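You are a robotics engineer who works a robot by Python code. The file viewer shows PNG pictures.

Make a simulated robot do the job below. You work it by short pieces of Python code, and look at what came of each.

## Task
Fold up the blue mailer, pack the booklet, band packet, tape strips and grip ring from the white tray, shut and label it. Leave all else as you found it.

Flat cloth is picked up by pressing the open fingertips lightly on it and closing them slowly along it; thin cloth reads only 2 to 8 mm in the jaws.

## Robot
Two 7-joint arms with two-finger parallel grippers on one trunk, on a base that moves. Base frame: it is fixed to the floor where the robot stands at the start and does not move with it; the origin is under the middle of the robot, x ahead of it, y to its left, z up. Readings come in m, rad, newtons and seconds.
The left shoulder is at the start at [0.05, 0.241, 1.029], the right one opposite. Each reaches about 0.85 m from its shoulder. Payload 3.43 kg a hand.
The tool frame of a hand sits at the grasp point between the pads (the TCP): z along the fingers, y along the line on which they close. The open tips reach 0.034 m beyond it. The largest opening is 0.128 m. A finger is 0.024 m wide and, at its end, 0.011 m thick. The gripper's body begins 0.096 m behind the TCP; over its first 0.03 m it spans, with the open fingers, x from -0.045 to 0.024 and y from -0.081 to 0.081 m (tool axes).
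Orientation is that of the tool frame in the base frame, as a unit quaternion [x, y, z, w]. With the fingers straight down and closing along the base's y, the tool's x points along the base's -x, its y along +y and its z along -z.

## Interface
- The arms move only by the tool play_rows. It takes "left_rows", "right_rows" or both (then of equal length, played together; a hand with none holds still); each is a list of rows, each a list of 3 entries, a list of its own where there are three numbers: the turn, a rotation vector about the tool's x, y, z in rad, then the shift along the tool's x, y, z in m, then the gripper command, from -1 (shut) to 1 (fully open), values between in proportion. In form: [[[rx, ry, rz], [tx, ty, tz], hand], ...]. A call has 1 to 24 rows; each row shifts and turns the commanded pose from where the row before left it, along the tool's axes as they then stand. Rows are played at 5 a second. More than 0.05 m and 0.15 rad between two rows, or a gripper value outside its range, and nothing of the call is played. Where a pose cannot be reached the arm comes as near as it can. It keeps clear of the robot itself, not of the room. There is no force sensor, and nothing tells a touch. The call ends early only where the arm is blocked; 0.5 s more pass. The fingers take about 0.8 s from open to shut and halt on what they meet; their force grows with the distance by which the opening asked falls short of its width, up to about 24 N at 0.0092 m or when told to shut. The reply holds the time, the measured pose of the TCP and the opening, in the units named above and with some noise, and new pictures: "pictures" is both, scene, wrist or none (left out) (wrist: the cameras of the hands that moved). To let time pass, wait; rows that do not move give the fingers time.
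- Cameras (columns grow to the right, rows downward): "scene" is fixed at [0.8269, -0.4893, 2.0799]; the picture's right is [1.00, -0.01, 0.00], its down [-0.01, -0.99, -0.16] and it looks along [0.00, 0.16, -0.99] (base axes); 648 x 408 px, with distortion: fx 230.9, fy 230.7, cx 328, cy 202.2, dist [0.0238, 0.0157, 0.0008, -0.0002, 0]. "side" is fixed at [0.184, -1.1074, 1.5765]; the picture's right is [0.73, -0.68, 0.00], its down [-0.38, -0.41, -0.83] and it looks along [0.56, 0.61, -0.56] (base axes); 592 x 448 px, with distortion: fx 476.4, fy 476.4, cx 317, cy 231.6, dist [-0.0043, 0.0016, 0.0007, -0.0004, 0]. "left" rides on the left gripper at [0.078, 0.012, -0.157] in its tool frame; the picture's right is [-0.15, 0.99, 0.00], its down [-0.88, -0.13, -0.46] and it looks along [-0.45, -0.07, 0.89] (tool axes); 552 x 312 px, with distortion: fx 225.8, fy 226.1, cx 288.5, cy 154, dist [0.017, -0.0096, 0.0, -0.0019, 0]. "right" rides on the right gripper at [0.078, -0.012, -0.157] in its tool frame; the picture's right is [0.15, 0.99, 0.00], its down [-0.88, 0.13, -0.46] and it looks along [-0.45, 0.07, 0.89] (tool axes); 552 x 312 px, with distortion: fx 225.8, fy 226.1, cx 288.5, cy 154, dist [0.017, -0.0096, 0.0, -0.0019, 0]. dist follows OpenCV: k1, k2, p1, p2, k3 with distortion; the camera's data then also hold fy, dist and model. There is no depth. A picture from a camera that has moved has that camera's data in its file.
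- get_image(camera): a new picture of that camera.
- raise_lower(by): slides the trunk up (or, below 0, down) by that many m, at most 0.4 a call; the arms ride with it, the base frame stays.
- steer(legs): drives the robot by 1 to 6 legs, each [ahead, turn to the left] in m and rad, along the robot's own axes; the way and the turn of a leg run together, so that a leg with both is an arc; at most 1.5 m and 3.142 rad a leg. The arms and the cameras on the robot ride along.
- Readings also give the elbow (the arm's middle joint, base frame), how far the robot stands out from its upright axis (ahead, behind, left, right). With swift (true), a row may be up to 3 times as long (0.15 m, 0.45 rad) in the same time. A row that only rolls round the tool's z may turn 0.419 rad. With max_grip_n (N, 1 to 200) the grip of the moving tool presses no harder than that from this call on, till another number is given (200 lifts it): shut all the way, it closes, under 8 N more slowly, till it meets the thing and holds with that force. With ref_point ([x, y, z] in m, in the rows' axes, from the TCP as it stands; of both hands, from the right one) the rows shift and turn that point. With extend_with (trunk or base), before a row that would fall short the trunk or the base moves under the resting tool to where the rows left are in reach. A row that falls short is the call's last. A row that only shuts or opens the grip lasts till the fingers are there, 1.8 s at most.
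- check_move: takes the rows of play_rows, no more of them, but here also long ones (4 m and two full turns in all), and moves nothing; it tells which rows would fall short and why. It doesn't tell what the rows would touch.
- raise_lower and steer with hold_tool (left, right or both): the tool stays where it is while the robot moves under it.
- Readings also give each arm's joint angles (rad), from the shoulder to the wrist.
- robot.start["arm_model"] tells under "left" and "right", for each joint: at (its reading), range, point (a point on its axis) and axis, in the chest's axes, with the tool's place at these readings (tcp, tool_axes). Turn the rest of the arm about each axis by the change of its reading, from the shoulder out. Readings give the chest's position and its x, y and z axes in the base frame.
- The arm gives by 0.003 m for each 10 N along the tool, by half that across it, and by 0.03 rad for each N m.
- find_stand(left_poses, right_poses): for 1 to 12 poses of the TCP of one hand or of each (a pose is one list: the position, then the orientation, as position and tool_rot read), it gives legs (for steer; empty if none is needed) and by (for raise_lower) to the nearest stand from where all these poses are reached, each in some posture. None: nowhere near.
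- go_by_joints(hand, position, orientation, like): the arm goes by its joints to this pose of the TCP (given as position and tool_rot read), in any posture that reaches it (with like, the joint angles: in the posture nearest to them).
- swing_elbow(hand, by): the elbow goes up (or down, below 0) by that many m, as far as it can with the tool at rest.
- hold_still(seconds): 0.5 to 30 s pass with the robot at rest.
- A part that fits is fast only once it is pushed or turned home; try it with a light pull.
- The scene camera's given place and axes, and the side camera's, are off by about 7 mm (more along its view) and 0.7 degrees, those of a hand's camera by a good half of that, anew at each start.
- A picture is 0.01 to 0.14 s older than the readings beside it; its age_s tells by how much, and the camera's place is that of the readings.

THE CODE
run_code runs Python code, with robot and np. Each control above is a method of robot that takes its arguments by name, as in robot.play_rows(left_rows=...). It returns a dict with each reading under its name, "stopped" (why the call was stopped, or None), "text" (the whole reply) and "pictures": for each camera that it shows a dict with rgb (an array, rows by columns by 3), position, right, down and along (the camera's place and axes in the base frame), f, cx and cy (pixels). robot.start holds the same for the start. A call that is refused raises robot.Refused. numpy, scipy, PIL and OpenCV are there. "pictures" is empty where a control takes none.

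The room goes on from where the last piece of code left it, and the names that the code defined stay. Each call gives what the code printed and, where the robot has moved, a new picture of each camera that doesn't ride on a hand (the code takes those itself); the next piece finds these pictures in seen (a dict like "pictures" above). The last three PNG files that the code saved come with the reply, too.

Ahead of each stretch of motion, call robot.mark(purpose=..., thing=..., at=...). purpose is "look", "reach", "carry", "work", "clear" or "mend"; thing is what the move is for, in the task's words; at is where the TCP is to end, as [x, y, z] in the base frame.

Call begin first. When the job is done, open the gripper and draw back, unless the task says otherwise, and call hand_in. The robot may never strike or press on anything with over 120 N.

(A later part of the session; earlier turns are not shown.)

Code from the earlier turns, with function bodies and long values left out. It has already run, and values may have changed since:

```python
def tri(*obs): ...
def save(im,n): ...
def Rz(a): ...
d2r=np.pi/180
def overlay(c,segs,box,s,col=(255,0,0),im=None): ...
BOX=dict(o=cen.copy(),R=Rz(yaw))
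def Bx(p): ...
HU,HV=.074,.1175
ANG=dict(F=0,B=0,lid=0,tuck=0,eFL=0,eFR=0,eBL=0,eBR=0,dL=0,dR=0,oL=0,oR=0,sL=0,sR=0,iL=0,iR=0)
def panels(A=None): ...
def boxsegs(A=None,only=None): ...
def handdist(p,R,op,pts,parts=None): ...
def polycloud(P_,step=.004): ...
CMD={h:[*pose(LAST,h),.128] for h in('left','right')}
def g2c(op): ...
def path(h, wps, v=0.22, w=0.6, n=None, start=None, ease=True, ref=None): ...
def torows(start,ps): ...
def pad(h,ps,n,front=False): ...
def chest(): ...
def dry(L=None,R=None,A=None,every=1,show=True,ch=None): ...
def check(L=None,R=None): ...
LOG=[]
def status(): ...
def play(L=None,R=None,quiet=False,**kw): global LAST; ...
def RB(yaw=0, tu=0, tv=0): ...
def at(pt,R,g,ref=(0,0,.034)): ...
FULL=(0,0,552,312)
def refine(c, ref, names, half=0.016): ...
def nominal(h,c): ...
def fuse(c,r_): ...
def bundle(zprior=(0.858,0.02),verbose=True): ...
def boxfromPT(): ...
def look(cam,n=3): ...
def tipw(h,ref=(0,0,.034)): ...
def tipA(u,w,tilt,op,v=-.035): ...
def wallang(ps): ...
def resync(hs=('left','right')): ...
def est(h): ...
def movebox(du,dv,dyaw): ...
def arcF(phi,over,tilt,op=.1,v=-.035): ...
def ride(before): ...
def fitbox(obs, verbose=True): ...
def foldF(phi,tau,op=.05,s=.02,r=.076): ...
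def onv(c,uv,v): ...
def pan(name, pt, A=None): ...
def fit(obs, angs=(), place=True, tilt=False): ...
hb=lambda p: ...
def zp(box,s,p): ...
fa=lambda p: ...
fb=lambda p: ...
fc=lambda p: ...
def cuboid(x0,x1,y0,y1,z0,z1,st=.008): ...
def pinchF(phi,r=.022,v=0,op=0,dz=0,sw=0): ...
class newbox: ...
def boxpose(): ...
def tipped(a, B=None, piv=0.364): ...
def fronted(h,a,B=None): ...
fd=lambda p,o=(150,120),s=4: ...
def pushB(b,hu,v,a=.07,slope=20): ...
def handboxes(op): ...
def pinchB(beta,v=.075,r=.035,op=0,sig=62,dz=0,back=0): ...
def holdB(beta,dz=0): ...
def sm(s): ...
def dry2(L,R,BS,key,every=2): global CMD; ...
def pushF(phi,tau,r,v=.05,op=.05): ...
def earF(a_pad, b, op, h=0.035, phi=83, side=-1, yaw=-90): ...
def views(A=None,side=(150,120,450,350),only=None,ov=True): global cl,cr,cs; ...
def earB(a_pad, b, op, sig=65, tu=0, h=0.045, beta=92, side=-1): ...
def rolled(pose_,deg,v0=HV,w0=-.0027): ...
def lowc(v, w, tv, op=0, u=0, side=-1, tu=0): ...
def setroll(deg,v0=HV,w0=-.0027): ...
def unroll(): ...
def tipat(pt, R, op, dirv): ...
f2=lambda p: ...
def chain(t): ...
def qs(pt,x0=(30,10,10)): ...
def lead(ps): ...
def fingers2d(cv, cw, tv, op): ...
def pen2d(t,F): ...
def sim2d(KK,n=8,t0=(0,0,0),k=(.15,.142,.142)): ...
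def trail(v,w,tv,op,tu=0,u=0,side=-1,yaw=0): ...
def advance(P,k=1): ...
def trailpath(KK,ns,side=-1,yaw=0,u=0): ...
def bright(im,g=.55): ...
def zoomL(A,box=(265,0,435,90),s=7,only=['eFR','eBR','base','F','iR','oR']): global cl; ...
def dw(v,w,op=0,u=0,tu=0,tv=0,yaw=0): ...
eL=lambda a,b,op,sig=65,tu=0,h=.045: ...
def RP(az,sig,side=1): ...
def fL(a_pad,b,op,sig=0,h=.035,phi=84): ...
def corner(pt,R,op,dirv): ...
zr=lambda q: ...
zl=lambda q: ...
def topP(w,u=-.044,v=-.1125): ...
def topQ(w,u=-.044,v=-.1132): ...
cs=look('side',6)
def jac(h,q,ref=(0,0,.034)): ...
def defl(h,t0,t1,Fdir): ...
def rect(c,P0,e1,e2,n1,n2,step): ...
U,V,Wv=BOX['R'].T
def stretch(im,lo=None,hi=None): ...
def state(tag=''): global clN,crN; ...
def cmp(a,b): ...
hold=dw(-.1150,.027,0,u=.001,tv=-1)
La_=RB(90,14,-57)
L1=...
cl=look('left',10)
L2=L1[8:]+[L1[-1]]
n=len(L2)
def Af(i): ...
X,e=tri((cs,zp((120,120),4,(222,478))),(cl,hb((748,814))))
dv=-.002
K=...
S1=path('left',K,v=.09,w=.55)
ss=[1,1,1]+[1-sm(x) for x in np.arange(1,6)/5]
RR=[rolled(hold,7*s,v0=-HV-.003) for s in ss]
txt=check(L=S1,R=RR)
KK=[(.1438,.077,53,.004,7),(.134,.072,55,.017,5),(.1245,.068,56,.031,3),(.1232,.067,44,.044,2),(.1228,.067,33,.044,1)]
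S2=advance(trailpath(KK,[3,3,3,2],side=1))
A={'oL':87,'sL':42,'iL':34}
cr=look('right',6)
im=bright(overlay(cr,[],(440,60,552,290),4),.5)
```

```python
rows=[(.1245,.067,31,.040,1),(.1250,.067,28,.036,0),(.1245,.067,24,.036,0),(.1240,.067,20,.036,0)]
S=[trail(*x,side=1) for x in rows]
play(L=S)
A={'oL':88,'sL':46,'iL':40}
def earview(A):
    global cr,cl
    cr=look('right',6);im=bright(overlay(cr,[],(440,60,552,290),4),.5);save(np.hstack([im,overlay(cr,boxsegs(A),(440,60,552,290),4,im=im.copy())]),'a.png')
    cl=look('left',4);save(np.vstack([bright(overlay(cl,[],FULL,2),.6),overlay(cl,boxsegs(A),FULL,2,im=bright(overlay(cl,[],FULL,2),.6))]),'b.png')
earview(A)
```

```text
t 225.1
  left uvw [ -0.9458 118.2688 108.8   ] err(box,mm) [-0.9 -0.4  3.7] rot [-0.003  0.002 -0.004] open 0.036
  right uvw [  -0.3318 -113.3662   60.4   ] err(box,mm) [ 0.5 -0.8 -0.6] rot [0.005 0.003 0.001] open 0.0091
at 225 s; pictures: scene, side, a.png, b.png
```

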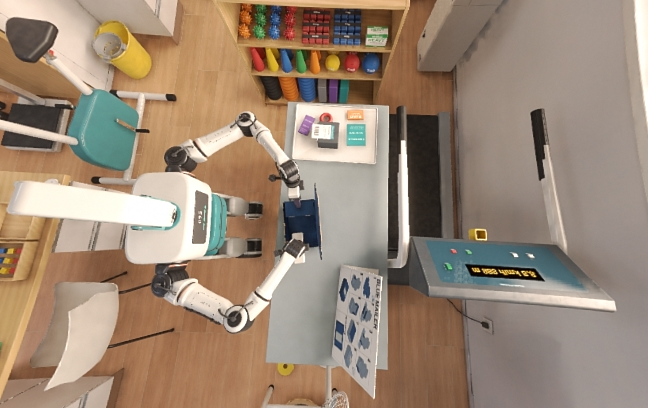

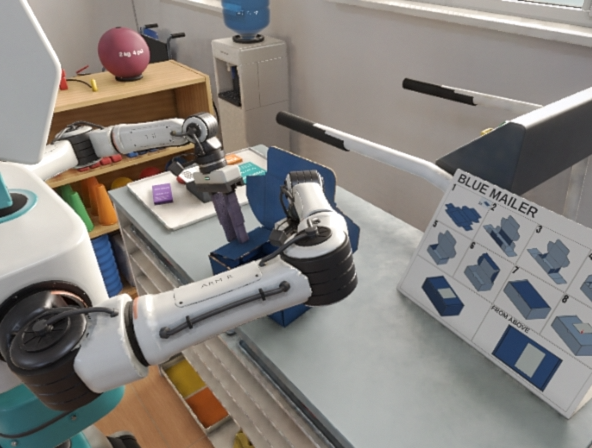

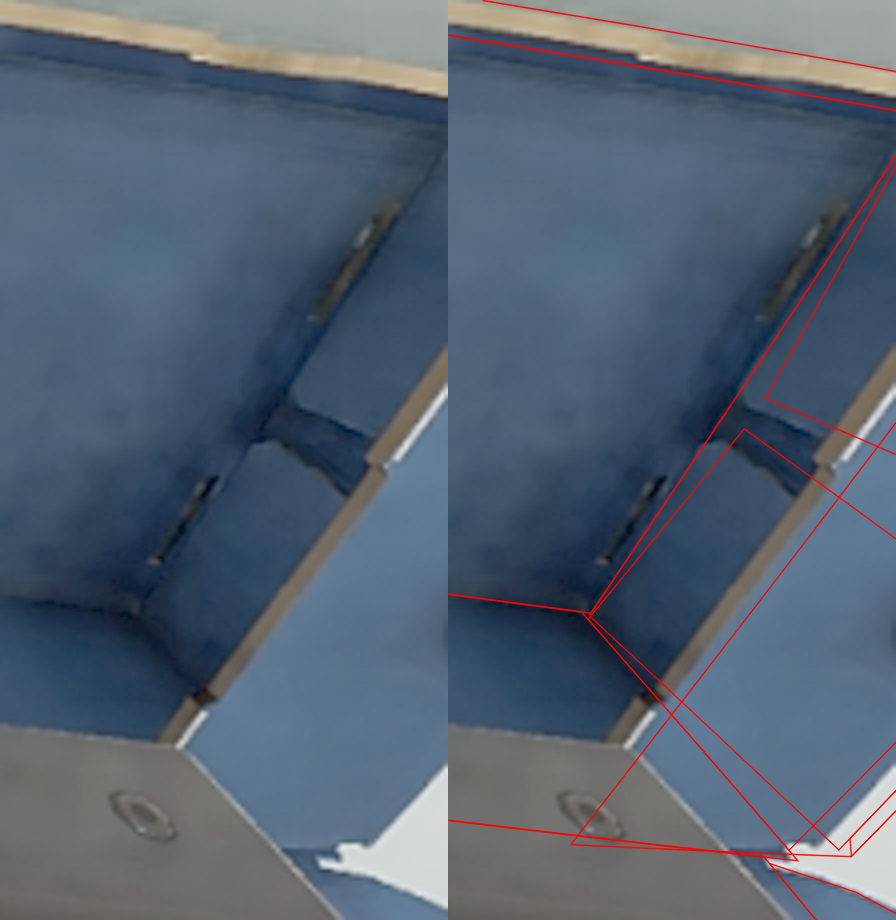

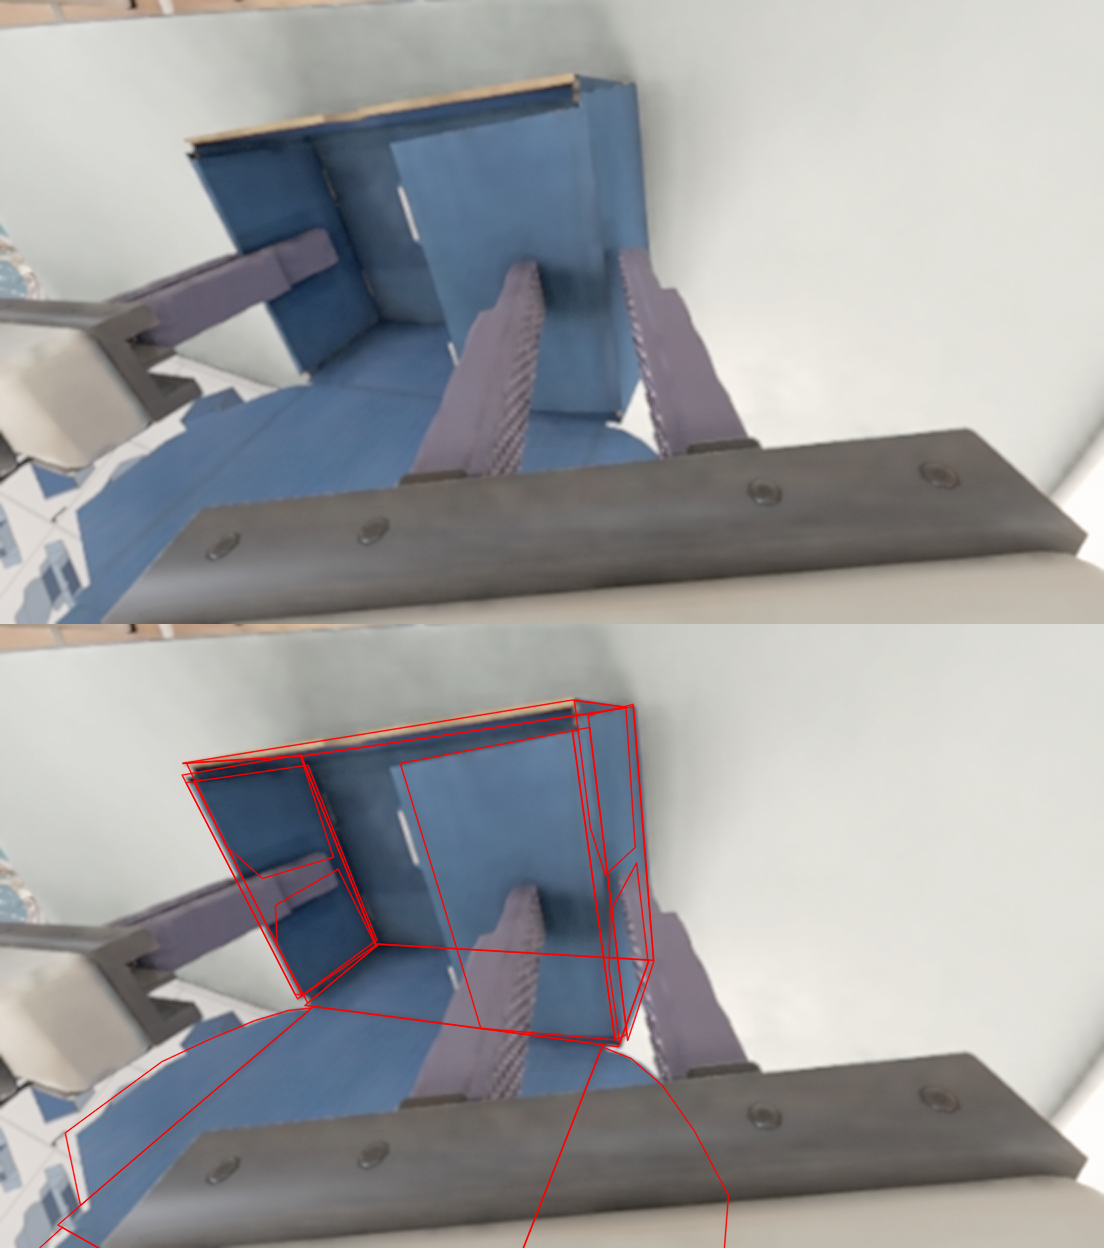

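```python
rows=[(.1243,.067,15,.036,0),(.1247,.067,9,.036,0),(.1248,.065,4,.036,0),(.1245,.061,1,.036,0),(.1240,.056,0,.036,0)]
play(L=[trail(*x,side=1) for x in rows])
earview({'oL':88,'sL':66,'iL':62})
```

```text
t 226.4
  left uvw [ -2.0178 106.0156  93.4   ] err(box,mm) [-2.   0.   3.4] rot [-0.006  0.002 -0.003] open 0.0367
  right uvw [  -0.4962 -112.9503   60.6   ] err(box,mm) [ 0.3 -0.3 -0.4] rot [0.005 0.003 0.001] open 0.0091
at 226 s; pictures: scene, side, a.png, b.png
```

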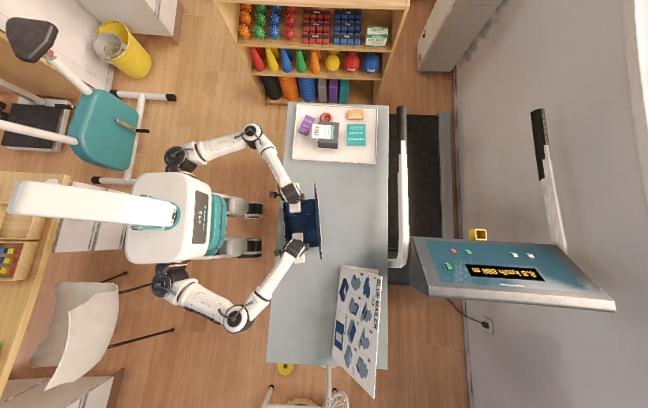

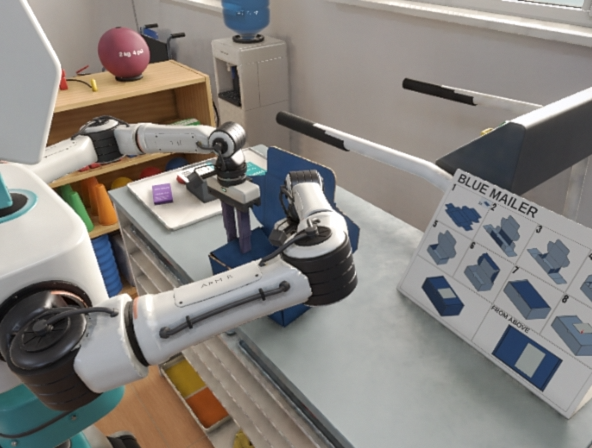

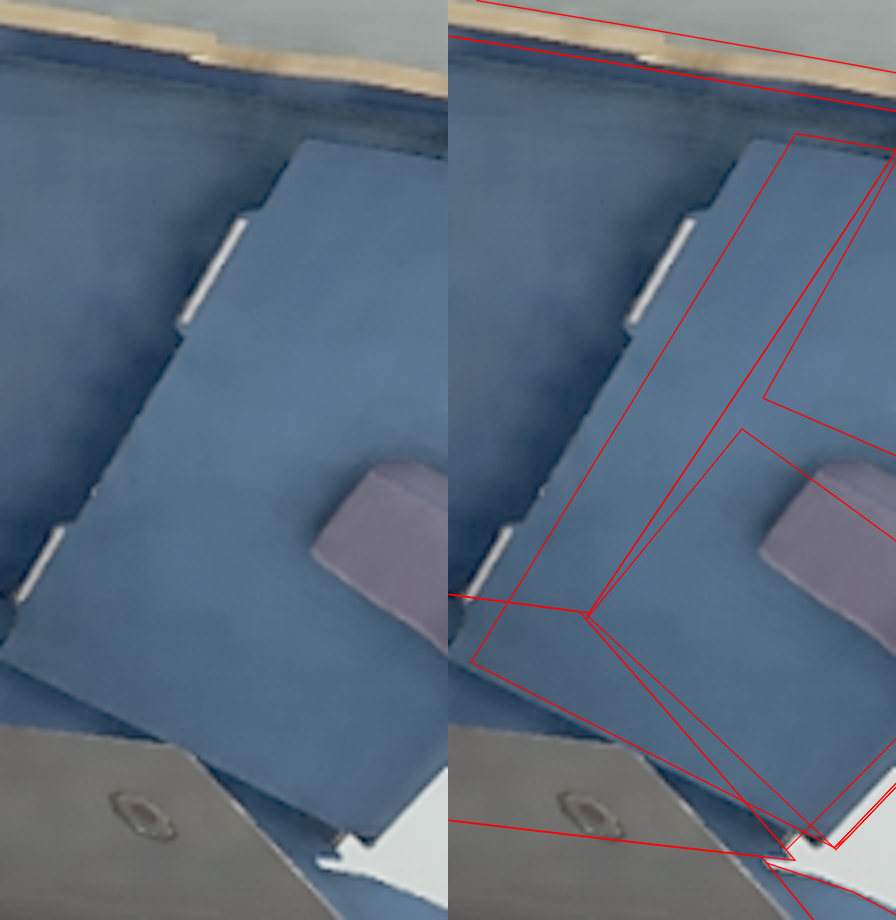

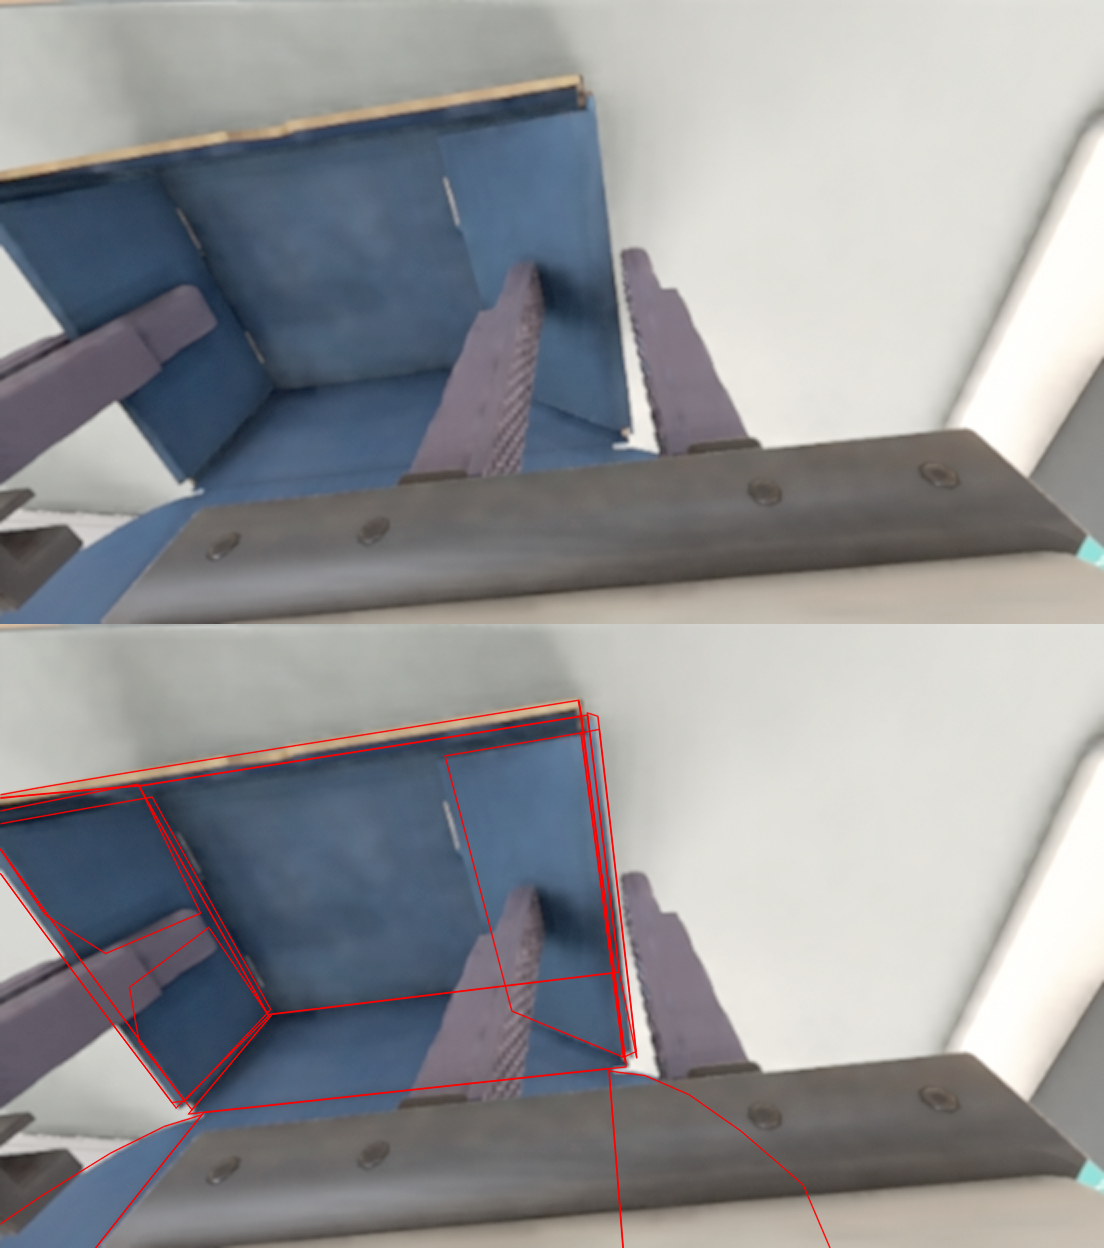

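```python
rows=[(.1235,.048,0,.036,0),(.1230,.038,-1,.036,0),(.1230,.028,-2,.036,0),(.1230,.019,-3,.036,0),(.1228,.014,-3,.036,0),
      (.1225,.013,-3,.031,0),(.1222,.013,-3,.026,0),(.1222,.0135,-3,.021,0),(.1220,.0145,-3,.016,0),(.1220,.0155,-3,.012,0),(.1220,.016,-3,.0116,0),(.1220,.016,-3,.0116,0),(.1220,.016,-3,.0116,0)]
S=[trail(*x,side=1) for x in rows]
for p,g in zip(S,[.036]*4+[.031,.026,.021,.015,.009,.003,0,0,0]): p[2]=g
robot.mark(purpose='work',thing='blue mailer, press left inner wall out against the ears',at=list(S[-1][0]))
play(L=S)
def tabsL(n=8):
    global cr
    cr=look('right',n);return stretch(overlay(cr,[],(465,90,552,225),7),10,110)
cl=look('left',6)
save(tabsL(),'a.png');save(bright(overlay(cl,[],(230,20,350,200),6),.55),'b.png')
tabA=cr
```

```text
t 229.3
  left uvw [  0.5722 113.8195  52.2   ] err(box,mm) [ 0.6 -0.6  2.6] rot [-0.026 -0.002  0.005] open 0.0092
  right uvw [  -1.2209 -115.4968   60.7   ] err(box,mm) [-0.4 -2.9 -0.3] rot [0.009 0.003 0.003] open 0.0091
at 229 s; pictures: scene, side, a.png, b.png
```

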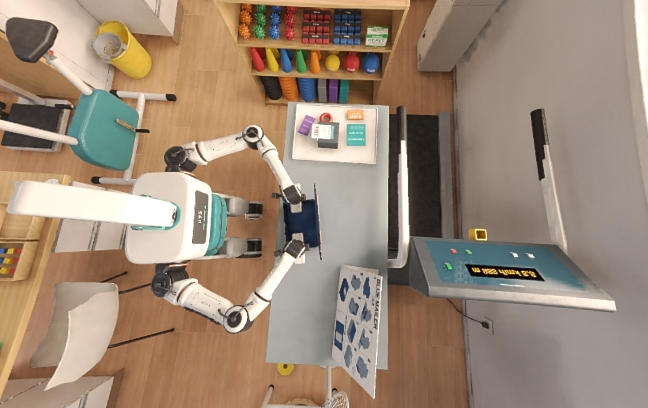

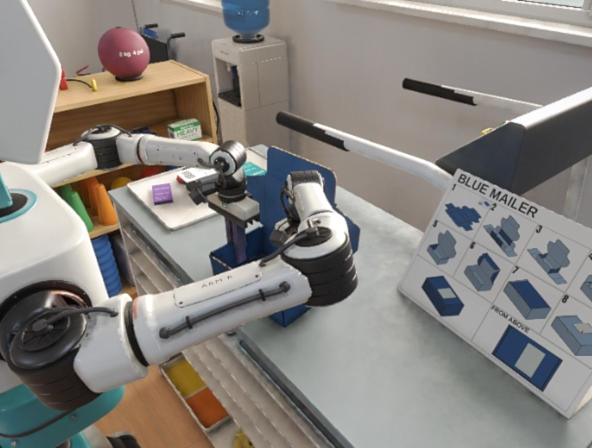

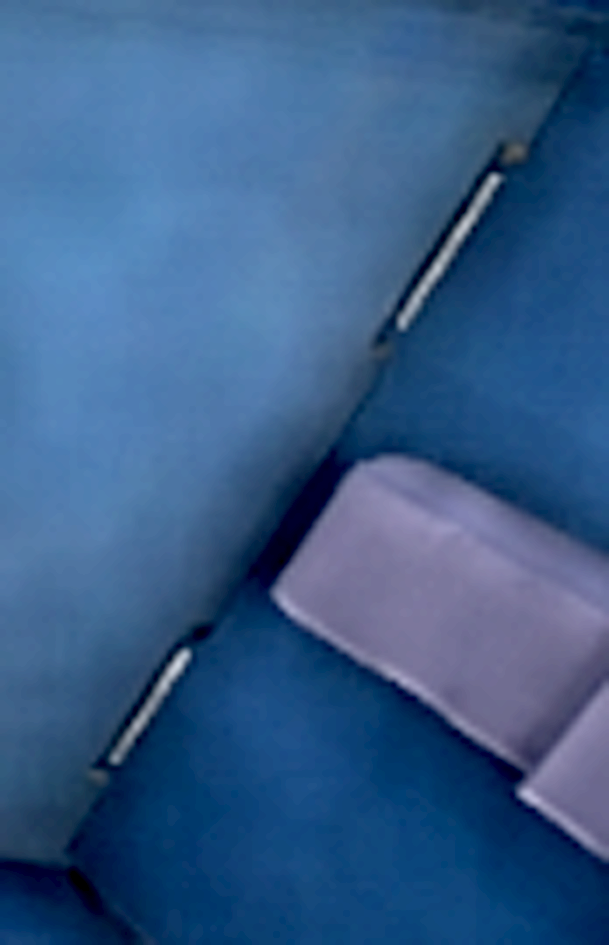

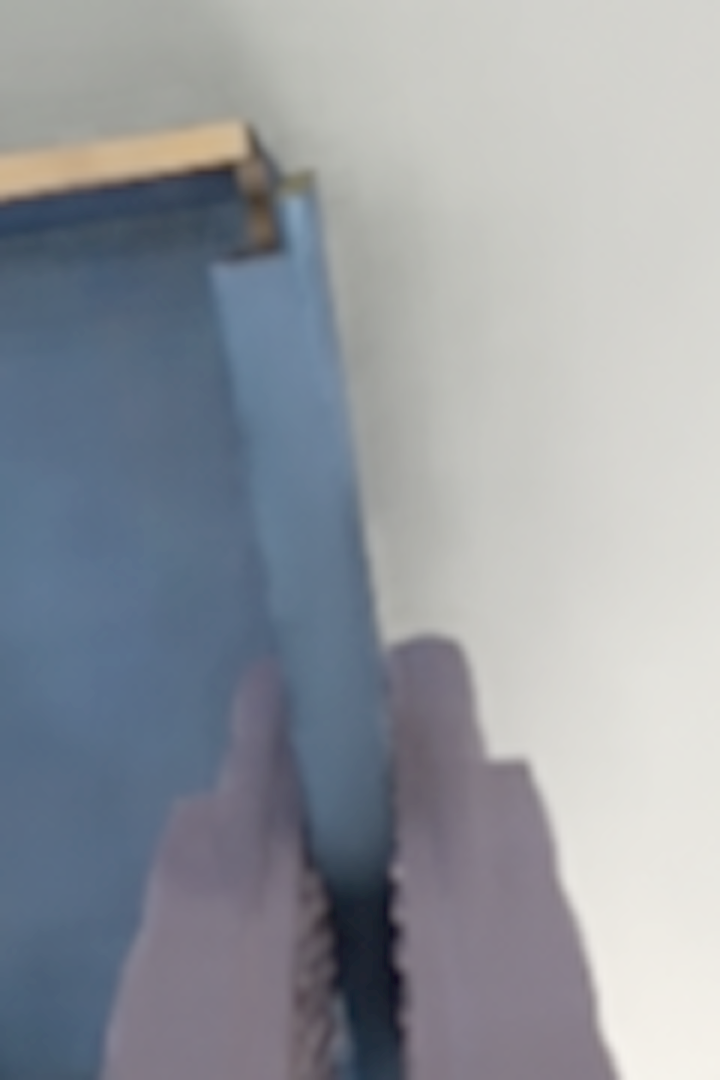

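```python
def dwl(v,w,op,tv): return at((0,v,w),RB(0,0,tv),op)
S=[dwl(.1162,.015,g,3) for g in(.004,.004,.0075,.0075,.0075,.011,.011,.011)]+[dwl(.1158,.015,.0175,2.5)]*4
play(L=S)
im1=stretch(overlay(tabA,[],(465,90,552,225),7),10,110)
save(np.hstack([im1,tabsL()]),'a.png');cl=look('left',6);save(bright(overlay(cl,[],(230,20,350,200),6),.55),'b.png')
```

```text
t 231.9
  left uvw [ -0.0392 112.568   49.5   ] err(box,mm) [-0.  -1.7  0.5] rot [-0.002  0.004  0.005] open 0.0179
  right uvw [   0.4265 -112.7299   60.2   ] err(box,mm) [ 1.2 -0.1 -0.8] rot [0.007 0.003 0.003] open 0.0091
at 232 s; pictures: scene, side, a.png, b.png
```

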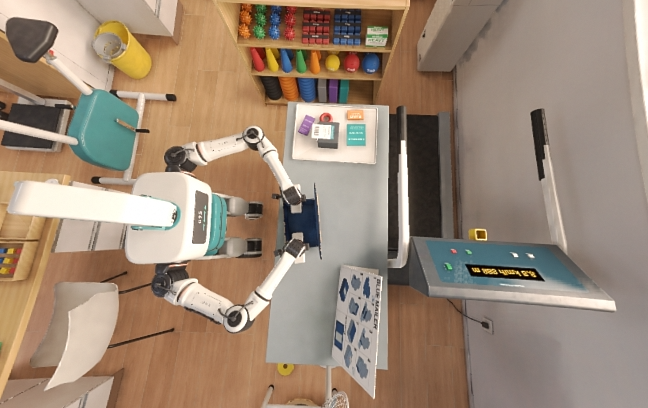

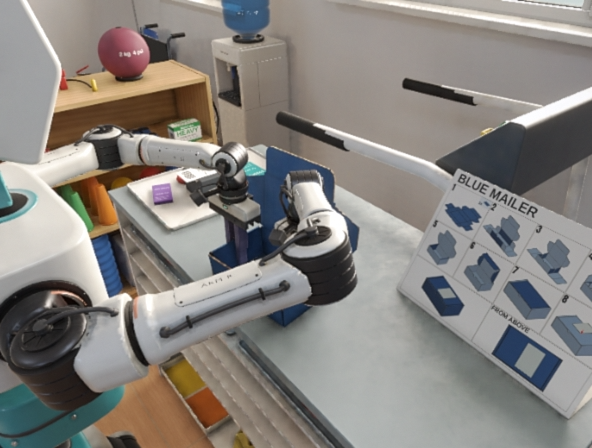

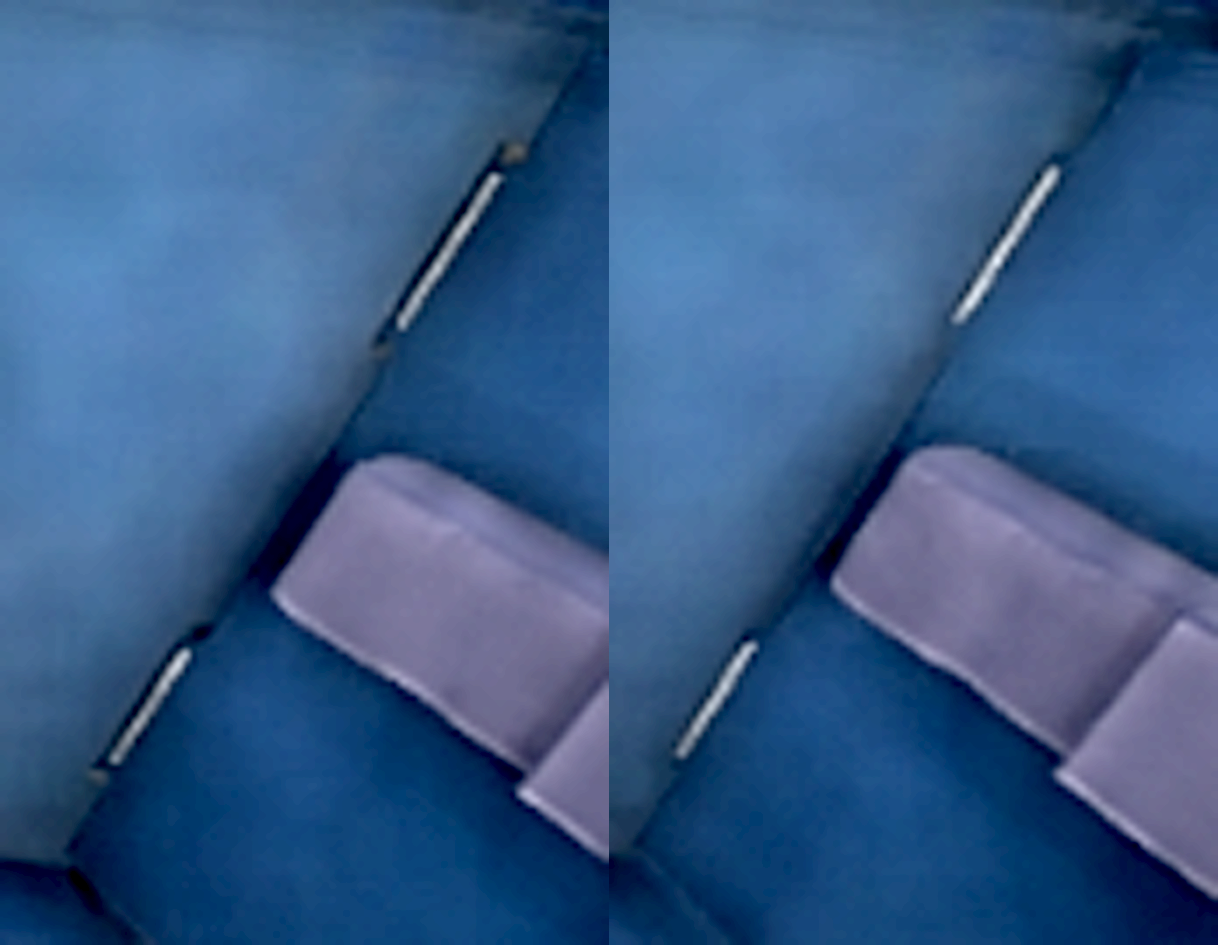

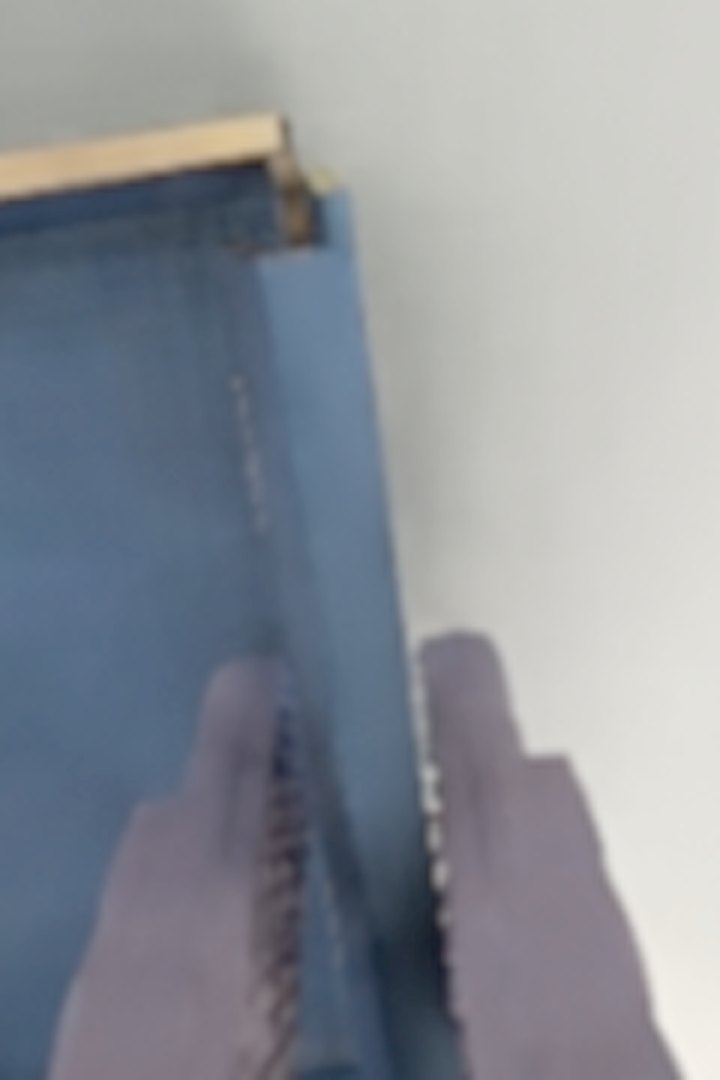

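```python
Rp2=RP(28,56,-1)
for sgn in(1,-1):
    R_=Rp2@Rz(sgn*14*d2r);e=BOX['R'].T@R_[:,1];e=e*np.sign(e[0])
    if e[2]<0: Rq2=R_;print(e)
def topR(w,u=-.046,v=.1135): return at((u,v,w),Rq2,0,(-.012,0,.034))
p=CMD['right']
R0=[[p[0],p[1],.028]]*2
R1=path('right',[dw(-.1145,.095,.028,u=-.002,tv=0),at((-.03,-.06,.115),RB(-45,8,22),.012),at((-.05,.04,.11),RP(26,52,-1),0),topR(.094,-.047,.10),topR(.083)],v=.16,w=.62,start=R0[-1])
LLs=[dwl(.1155,.019,.0175,2.2),dwl(.1152,.023,0,2)]+[dwl(.1152,.025,0,2)]
print(len(R1));ANG.update(oL=90,sL=90,iL=90)
dry(L=LLs,R=R0+R1+[topR(.076)]);print(check(L=LLs,R=R0+R1+[topR(.06)]))
```

```text
[ 0.7932 -0.575  -0.2006]
26
 0 | l ik 0/0.00 mg0.47(j6) z21 card213 iL:4 oL:5 sL:5 | r ik 0/0.00 mg0.55(j6) z29 card200 oR:9 sR:9 iR:11 | hh 66
 1 | l ik 0/0.00 mg0.51(j6) z25 card216 iL:-5 oL:-4 sL:-4 | r ik 0/0.00 mg0.53(j6) z29 card200 oR:9 sR:9 iR:11 | hh 66
 2 | l ik 0/0.00 mg0.52(j6) z27 card217 iL:-4 oL:-4 sL:-4 | r ik 0/0.00 mg0.49(j6) z58 card207 iR:10 sR:10 oR:11 | hh 68
 3 | l ik 0/0.00 mg0.53(j6) z27 card217 iL:-4 oL:-4 sL:-4 | r ik 0/0.00 mg0.46(j6) z85 card216 iR:11 sR:11 oR:12 | hh 72
 4 | l ik 0/0.00 mg0.53(j6) z27 card217 iL:-4 oL:-4 sL:-4 | r ik 0/0.00 mg0.45(j6) z98 card222  | hh 78
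 5 | l ik 0/0.00 mg0.53(j6) z27 card217 iL:-4 oL:-4 sL:-4 | r ik 0/0.00 mg0.46(j6) z100 card227  | hh 83
 6 | l ik 0/0.00 mg0.53(j6) z27 card217 iL:-4 oL:-4 sL:-4 | r ik 0/0.00 mg0.49(j6) z103 card233  | hh 87
 7 | l ik 0/0.00 mg0.53(j6) z27 card217 iL:-4 oL:-4 sL:-4 | r ik 0/0.00 mg0.51(j6) z105 card241  | hh 91
 8 | l ik 0/0.00 mg0.53(j6) z27 card217 iL:-4 oL:-4 sL:-4 | r ik 0/0.00 mg0.54(j6) z106 card249  | hh 94
 9 | l ik 0/0.00 mg0.53(j6) z27 card217 iL:-4 oL:-4 sL:-4 | r ik 0/0.00 mg0.58(j6) z108 card259  | hh 98
10 | l ik 0/0.00 mg0.53(j6) z27 card217 iL:-4 oL:-4 sL:-4 | r ik 0/0.00 mg0.63(j6) z109 card268  | hh 97
11 | l ik 0/0.00 mg0.53(j6) z27 card217 iL:-4 oL:-4 sL:-4 | r ik 0/0.00 mg0.67(j6) z109 card278  | hh 89
12 | l ik 0/0.00 mg0.53(j6) z27 card217 iL:-4 oL:-4 sL:-4 | r ik 0/0.00 mg0.72(j6) z110 card286  | hh 82
13 | l ik 0/0.00 mg0.53(j6) z27 card217 iL:-4 oL:-4 sL:-4 | r ik 0/0.00 mg0.70(j4) z109 card292  | hh 75
14 | l ik 0/0.00 mg0.53(j6) z27 card217 iL:-4 oL:-4 sL:-4 | r ik 0/0.00 mg0.68(j4) z109 card298  | hh 69
15 | l ik 0/0.00 mg0.53(j6) z27 card217 iL:-4 oL:-4 sL:-4 | r ik 0/0.00 mg0.65(j4) z108 card304  | hh 63
16 | l ik 0/0.00 mg0.53(j6) z27 card217 iL:-4 oL:-4 sL:-4 | r ik 0/0.00 mg0.62(j4) z108 card302  | hh 58
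17 | l ik 0/0.00 mg0.53(j6) z27 card217 iL:-4 oL:-4 sL:-4 | r ik 0/0.00 mg0.58(j4) z107 card300  | hh 53
18 | l ik 0/0.00 mg0.53(j6) z27 card217 iL:-4 oL:-4 sL:-4 | r ik 0/0.00 mg0.54(j4) z107 card299  | hh 48
19 | l ik 0/0.00 mg0.53(j6) z27 card217 iL:-4 oL:-4 sL:-4 | r ik 0/0.00 mg0.51(j4) z106 card299  | hh 44
20 | l ik 0/0.00 mg0.53(j6) z27 card217 iL:-4 oL:-4 sL:-4 | r ik 0/0.00 mg0.47(j4) z105 card300  | hh 40
21 | l ik 0/0.00 mg0.53(j6) z27 card217 iL:-4 oL:-4 sL:-4 | r ik 0/0.00 mg0.44(j4) z104 card301  | hh 36
22 | l ik 0/0.00 mg0.53(j6) z27 card217 iL:-4 oL:-4 sL:-4 | r ik 0/0.00 mg0.41(j4) z104 card304  | hh 33
23 | l ik 0/0.00 mg0.53(j6) z27 card217 iL:-4 oL:-4 sL:-4 | r ik 0/0.00 mg0.39(j4) z103 card306  | hh 30
24 | l ik 0/0.00 mg0.53(j6) z27 card217 iL:-4 oL:-4 sL:-4 | r ik 0/0.00 mg0.39(j4) z102 card310  | hh 27
25 | l ik 0/0.00 mg0.53(j6) z27 card217 iL:-4 oL:-4 sL:-4 | r ik 0/0.00 mg0.41(j4) z99 card292  | hh 22
26 | l ik 0/0.00 mg0.53(j6) z27 card217 iL:-4 oL:-4 sL:-4 | r ik 0/0.00 mg0.43(j4) z96 card270  | hh 16
27 | l ik 0/0.00 mg0.53(j6) z27 card217 iL:-4 oL:-4 sL:-4 | r ik 0/0.00 mg0.46(j4) z83 card248 sL:5 iL:5 oL:7 | hh 14
28 | l ik 0/0.00 mg0.53(j6) z27 card217 iL:-4 oL:-4 sL:-4 | r ik 0/0.00 mg0.46(j4) z76 card246 iL:-1 sL:-1 oL:1 | hh 14
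every row is in reach
at 232 s; pictures: scene, side
```

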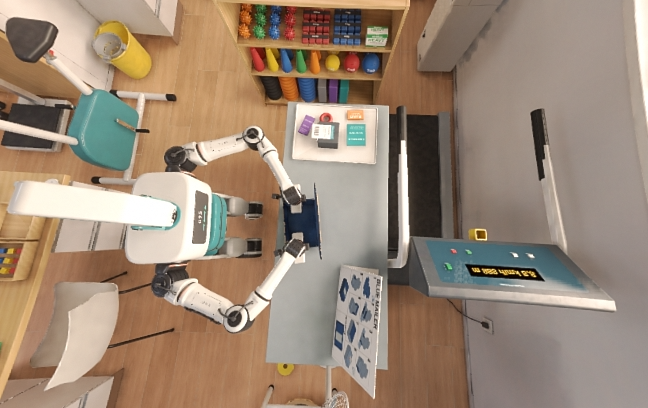

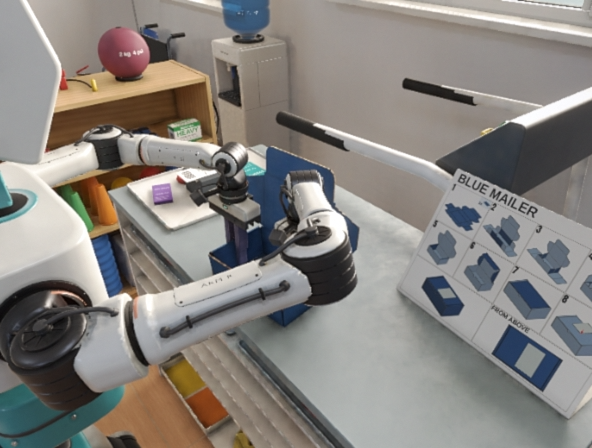

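```python
status()
print(len(LLs), len(R0), len(R1))
```

```text
left uvw [ -0.0392 112.568   49.5   ] err(box,mm) [-0.  -1.7  0.5] rot [-0.002  0.004  0.005] open 0.0179
  right uvw [   0.4265 -112.7299   60.2   ] err(box,mm) [ 1.2 -0.1 -0.8] rot [0.007 0.003 0.003] open 0.0091
3 2 26
at 232 s; pictures: none, as the robot has not moved
```

```python
robot.mark(purpose='reach',thing='top of the left inner wall of the blue mailer',at=list(map(float,R1[-1][0])))
play(L=LLs,R=R0+R1,max_grip_n=13)
views()
```

```text
t 238.5
  left uvw [  0.1014 116.4706  58.7   ] err(box,mm) [ 0.1  2.5 -0.3] rot [-0.005 -0.002  0.003] open 0.0091
  right uvw [-54.2979  91.3161 112.8   ] err(box,mm) [-0.7 -1.7  1.1] rot [-0.     0.003  0.004] open 0.0
at 239 s; pictures: scene, side, a.png, b.png
```

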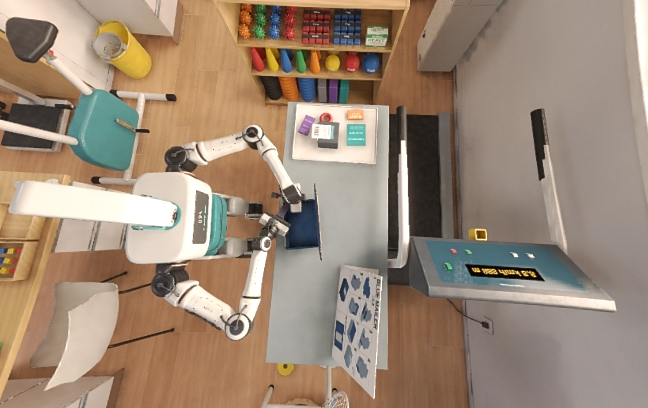

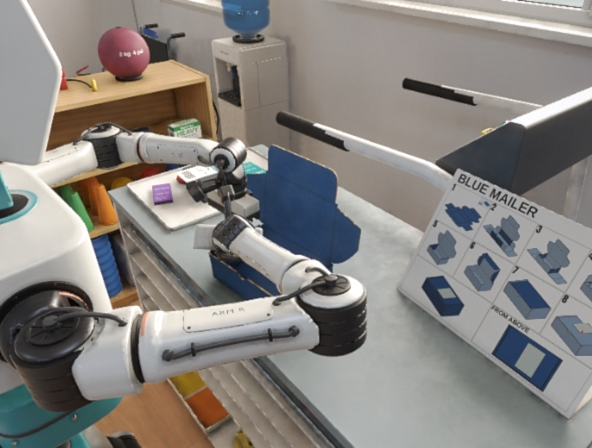

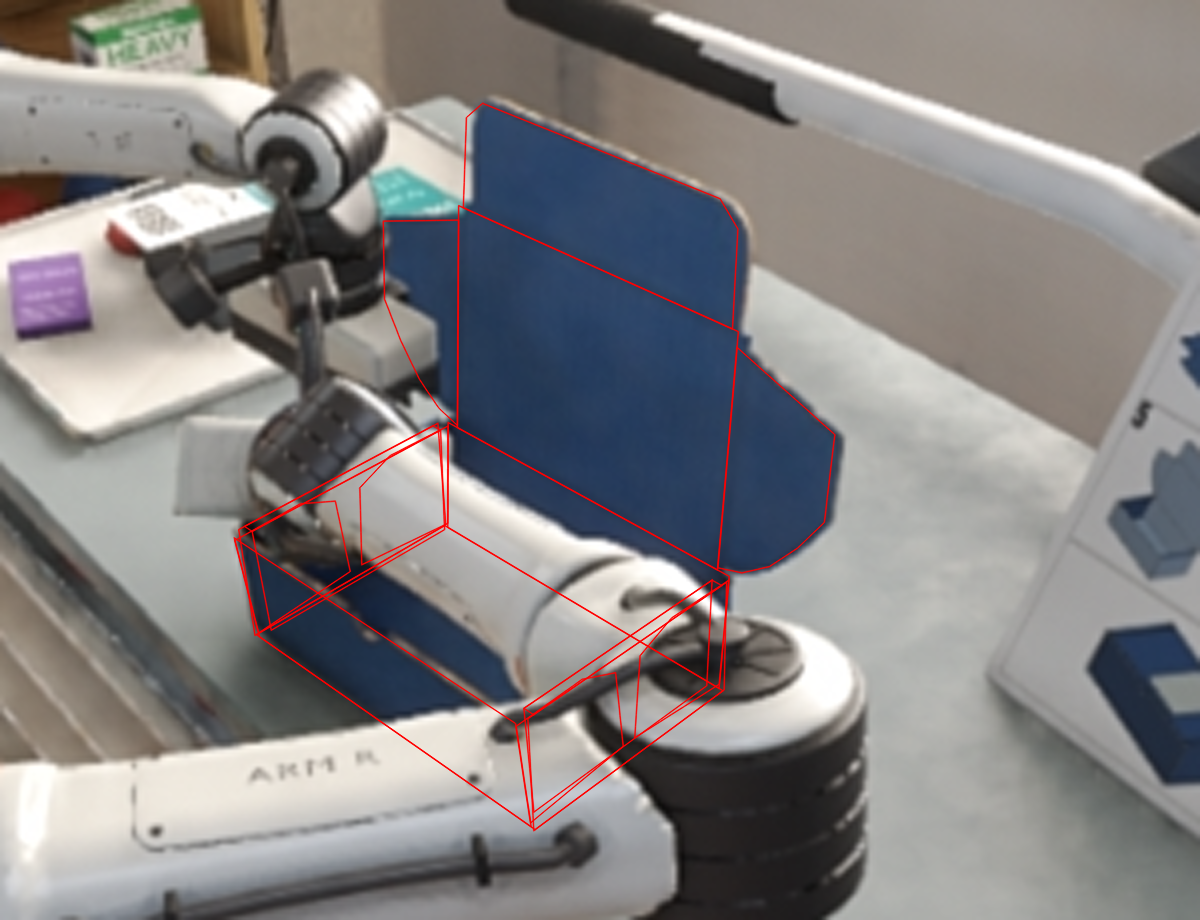

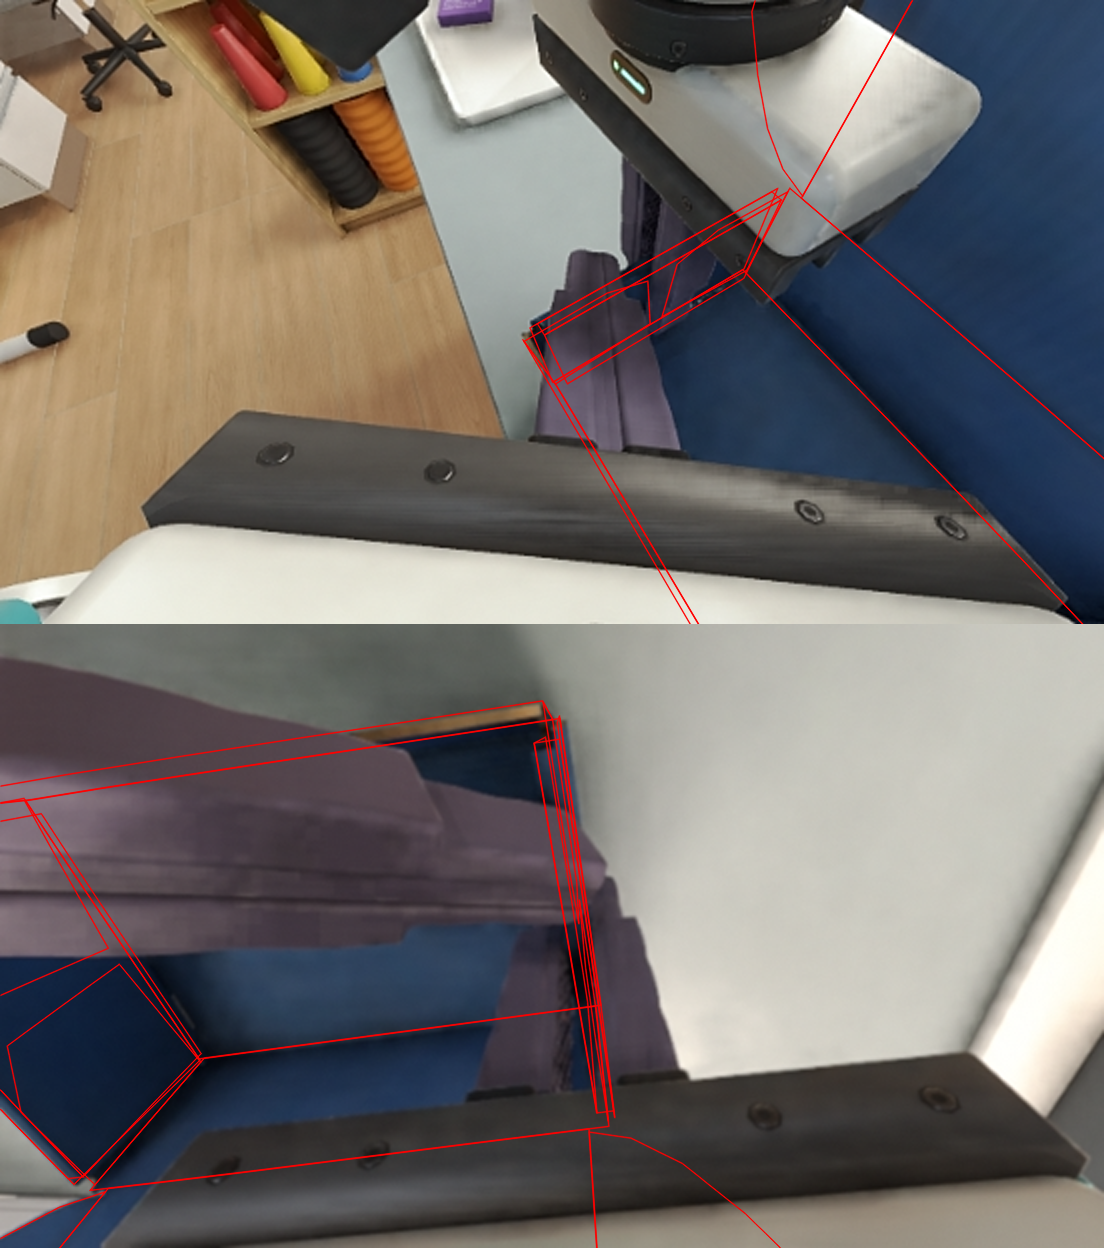

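```python
a=overlay(cl,[],(150,0,400,250),4)
b=overlay(cr,[],(220,60,440,230),4)
save(bright(a) if False else a,'a.png');save(b,'b.png')
print(tipw('right',(-.012,0,.034)), tipw('left',(0,0,.034)))
for t,c,r in LOG[-14:]: print(round(t,1),{h:(np.round(Bx(c[h][0]+c[h][1]@np.array([0,0,.034]))*1e3,1).tolist(),round(c[h][2],4)) for h in c},r['left_opening'],r['right_opening'])
```

```text
[-46.8563 111.8417  84.1064] [  0.1445 117.4895  24.7153]
204.3 {'left': ([-40.2, -115.8, 69.7], 0), 'right': ([-1.8, -113.4, 26.0], 0.0125)} 0.0 0.0131
205.4 {'left': ([-40.2, -115.8, 66.7], 0), 'right': ([-1.8, -113.4, 26.0], 0.0125)} 0.0 0.0131
207.4 {'left': ([-40.2, -115.8, 66.7], 0), 'right': ([-1.8, -113.4, 26.0], 0)} 0.0 0.01
212.1 {'left': ([-40.2, -115.8, 97.7], 0), 'right': ([-1.8, -113.4, 26.0], 0.017)} 0.0 0.0169
214.1 {'left': ([-25.6, 90.4, 124.6], np.float64(0.0)), 'right': ([-0.8, -113.2, 27.0], 0)} 0.0 0.0091
216.7 {'left': ([3.2, 297.4, 14.4], np.float64(0.0)), 'right': ([-0.8, -116.9, 27.4], 0)} 0.0 0.009
221.1 {'left': ([0.2, 142.6, 78.6], np.float64(0.004)), 'right': ([-0.8, -113.2, 27.0], 0)} 0.0042 0.0091
223.7 {'left': ([-0.0, 104.3, 79.0], np.float64(0.044)), 'right': ([-0.8, -113.2, 27.0], 0)} 0.0446 0.0091
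225.1 {'left': ([0.0, 107.1, 73.2], 0.036), 'right': ([-0.8, -113.2, 27.0], 0)} 0.036 0.0091
226.4 {'left': ([0.0, 106.0, 56.0], 0.036), 'right': ([-0.8, -113.2, 27.0], 0)} 0.0367 0.0091
229.3 {'left': ([-0.0, 116.2, 15.7], 0), 'right': ([-0.8, -113.2, 27.0], 0)} 0.0092 0.0091
231.9 {'left': ([0.0, 115.8, 15.0], 0.0175), 'right': ([-0.8, -113.2, 27.0], 0)} 0.0179 0.0091
235.3 {'left': ([-0.0, 115.2, 25.0], 0), 'right': ([-33.1, -53.2, 115.4], np.float64(0.011))} 0.009 0.0113
238.5 {'left': ([-0.0, 115.2, 25.0], 0), 'right': ([-40.4, 117.9, 92.7], np.float64(0.0))} 0.0091 0.0
at 239 s; pictures: a.png, b.png
```

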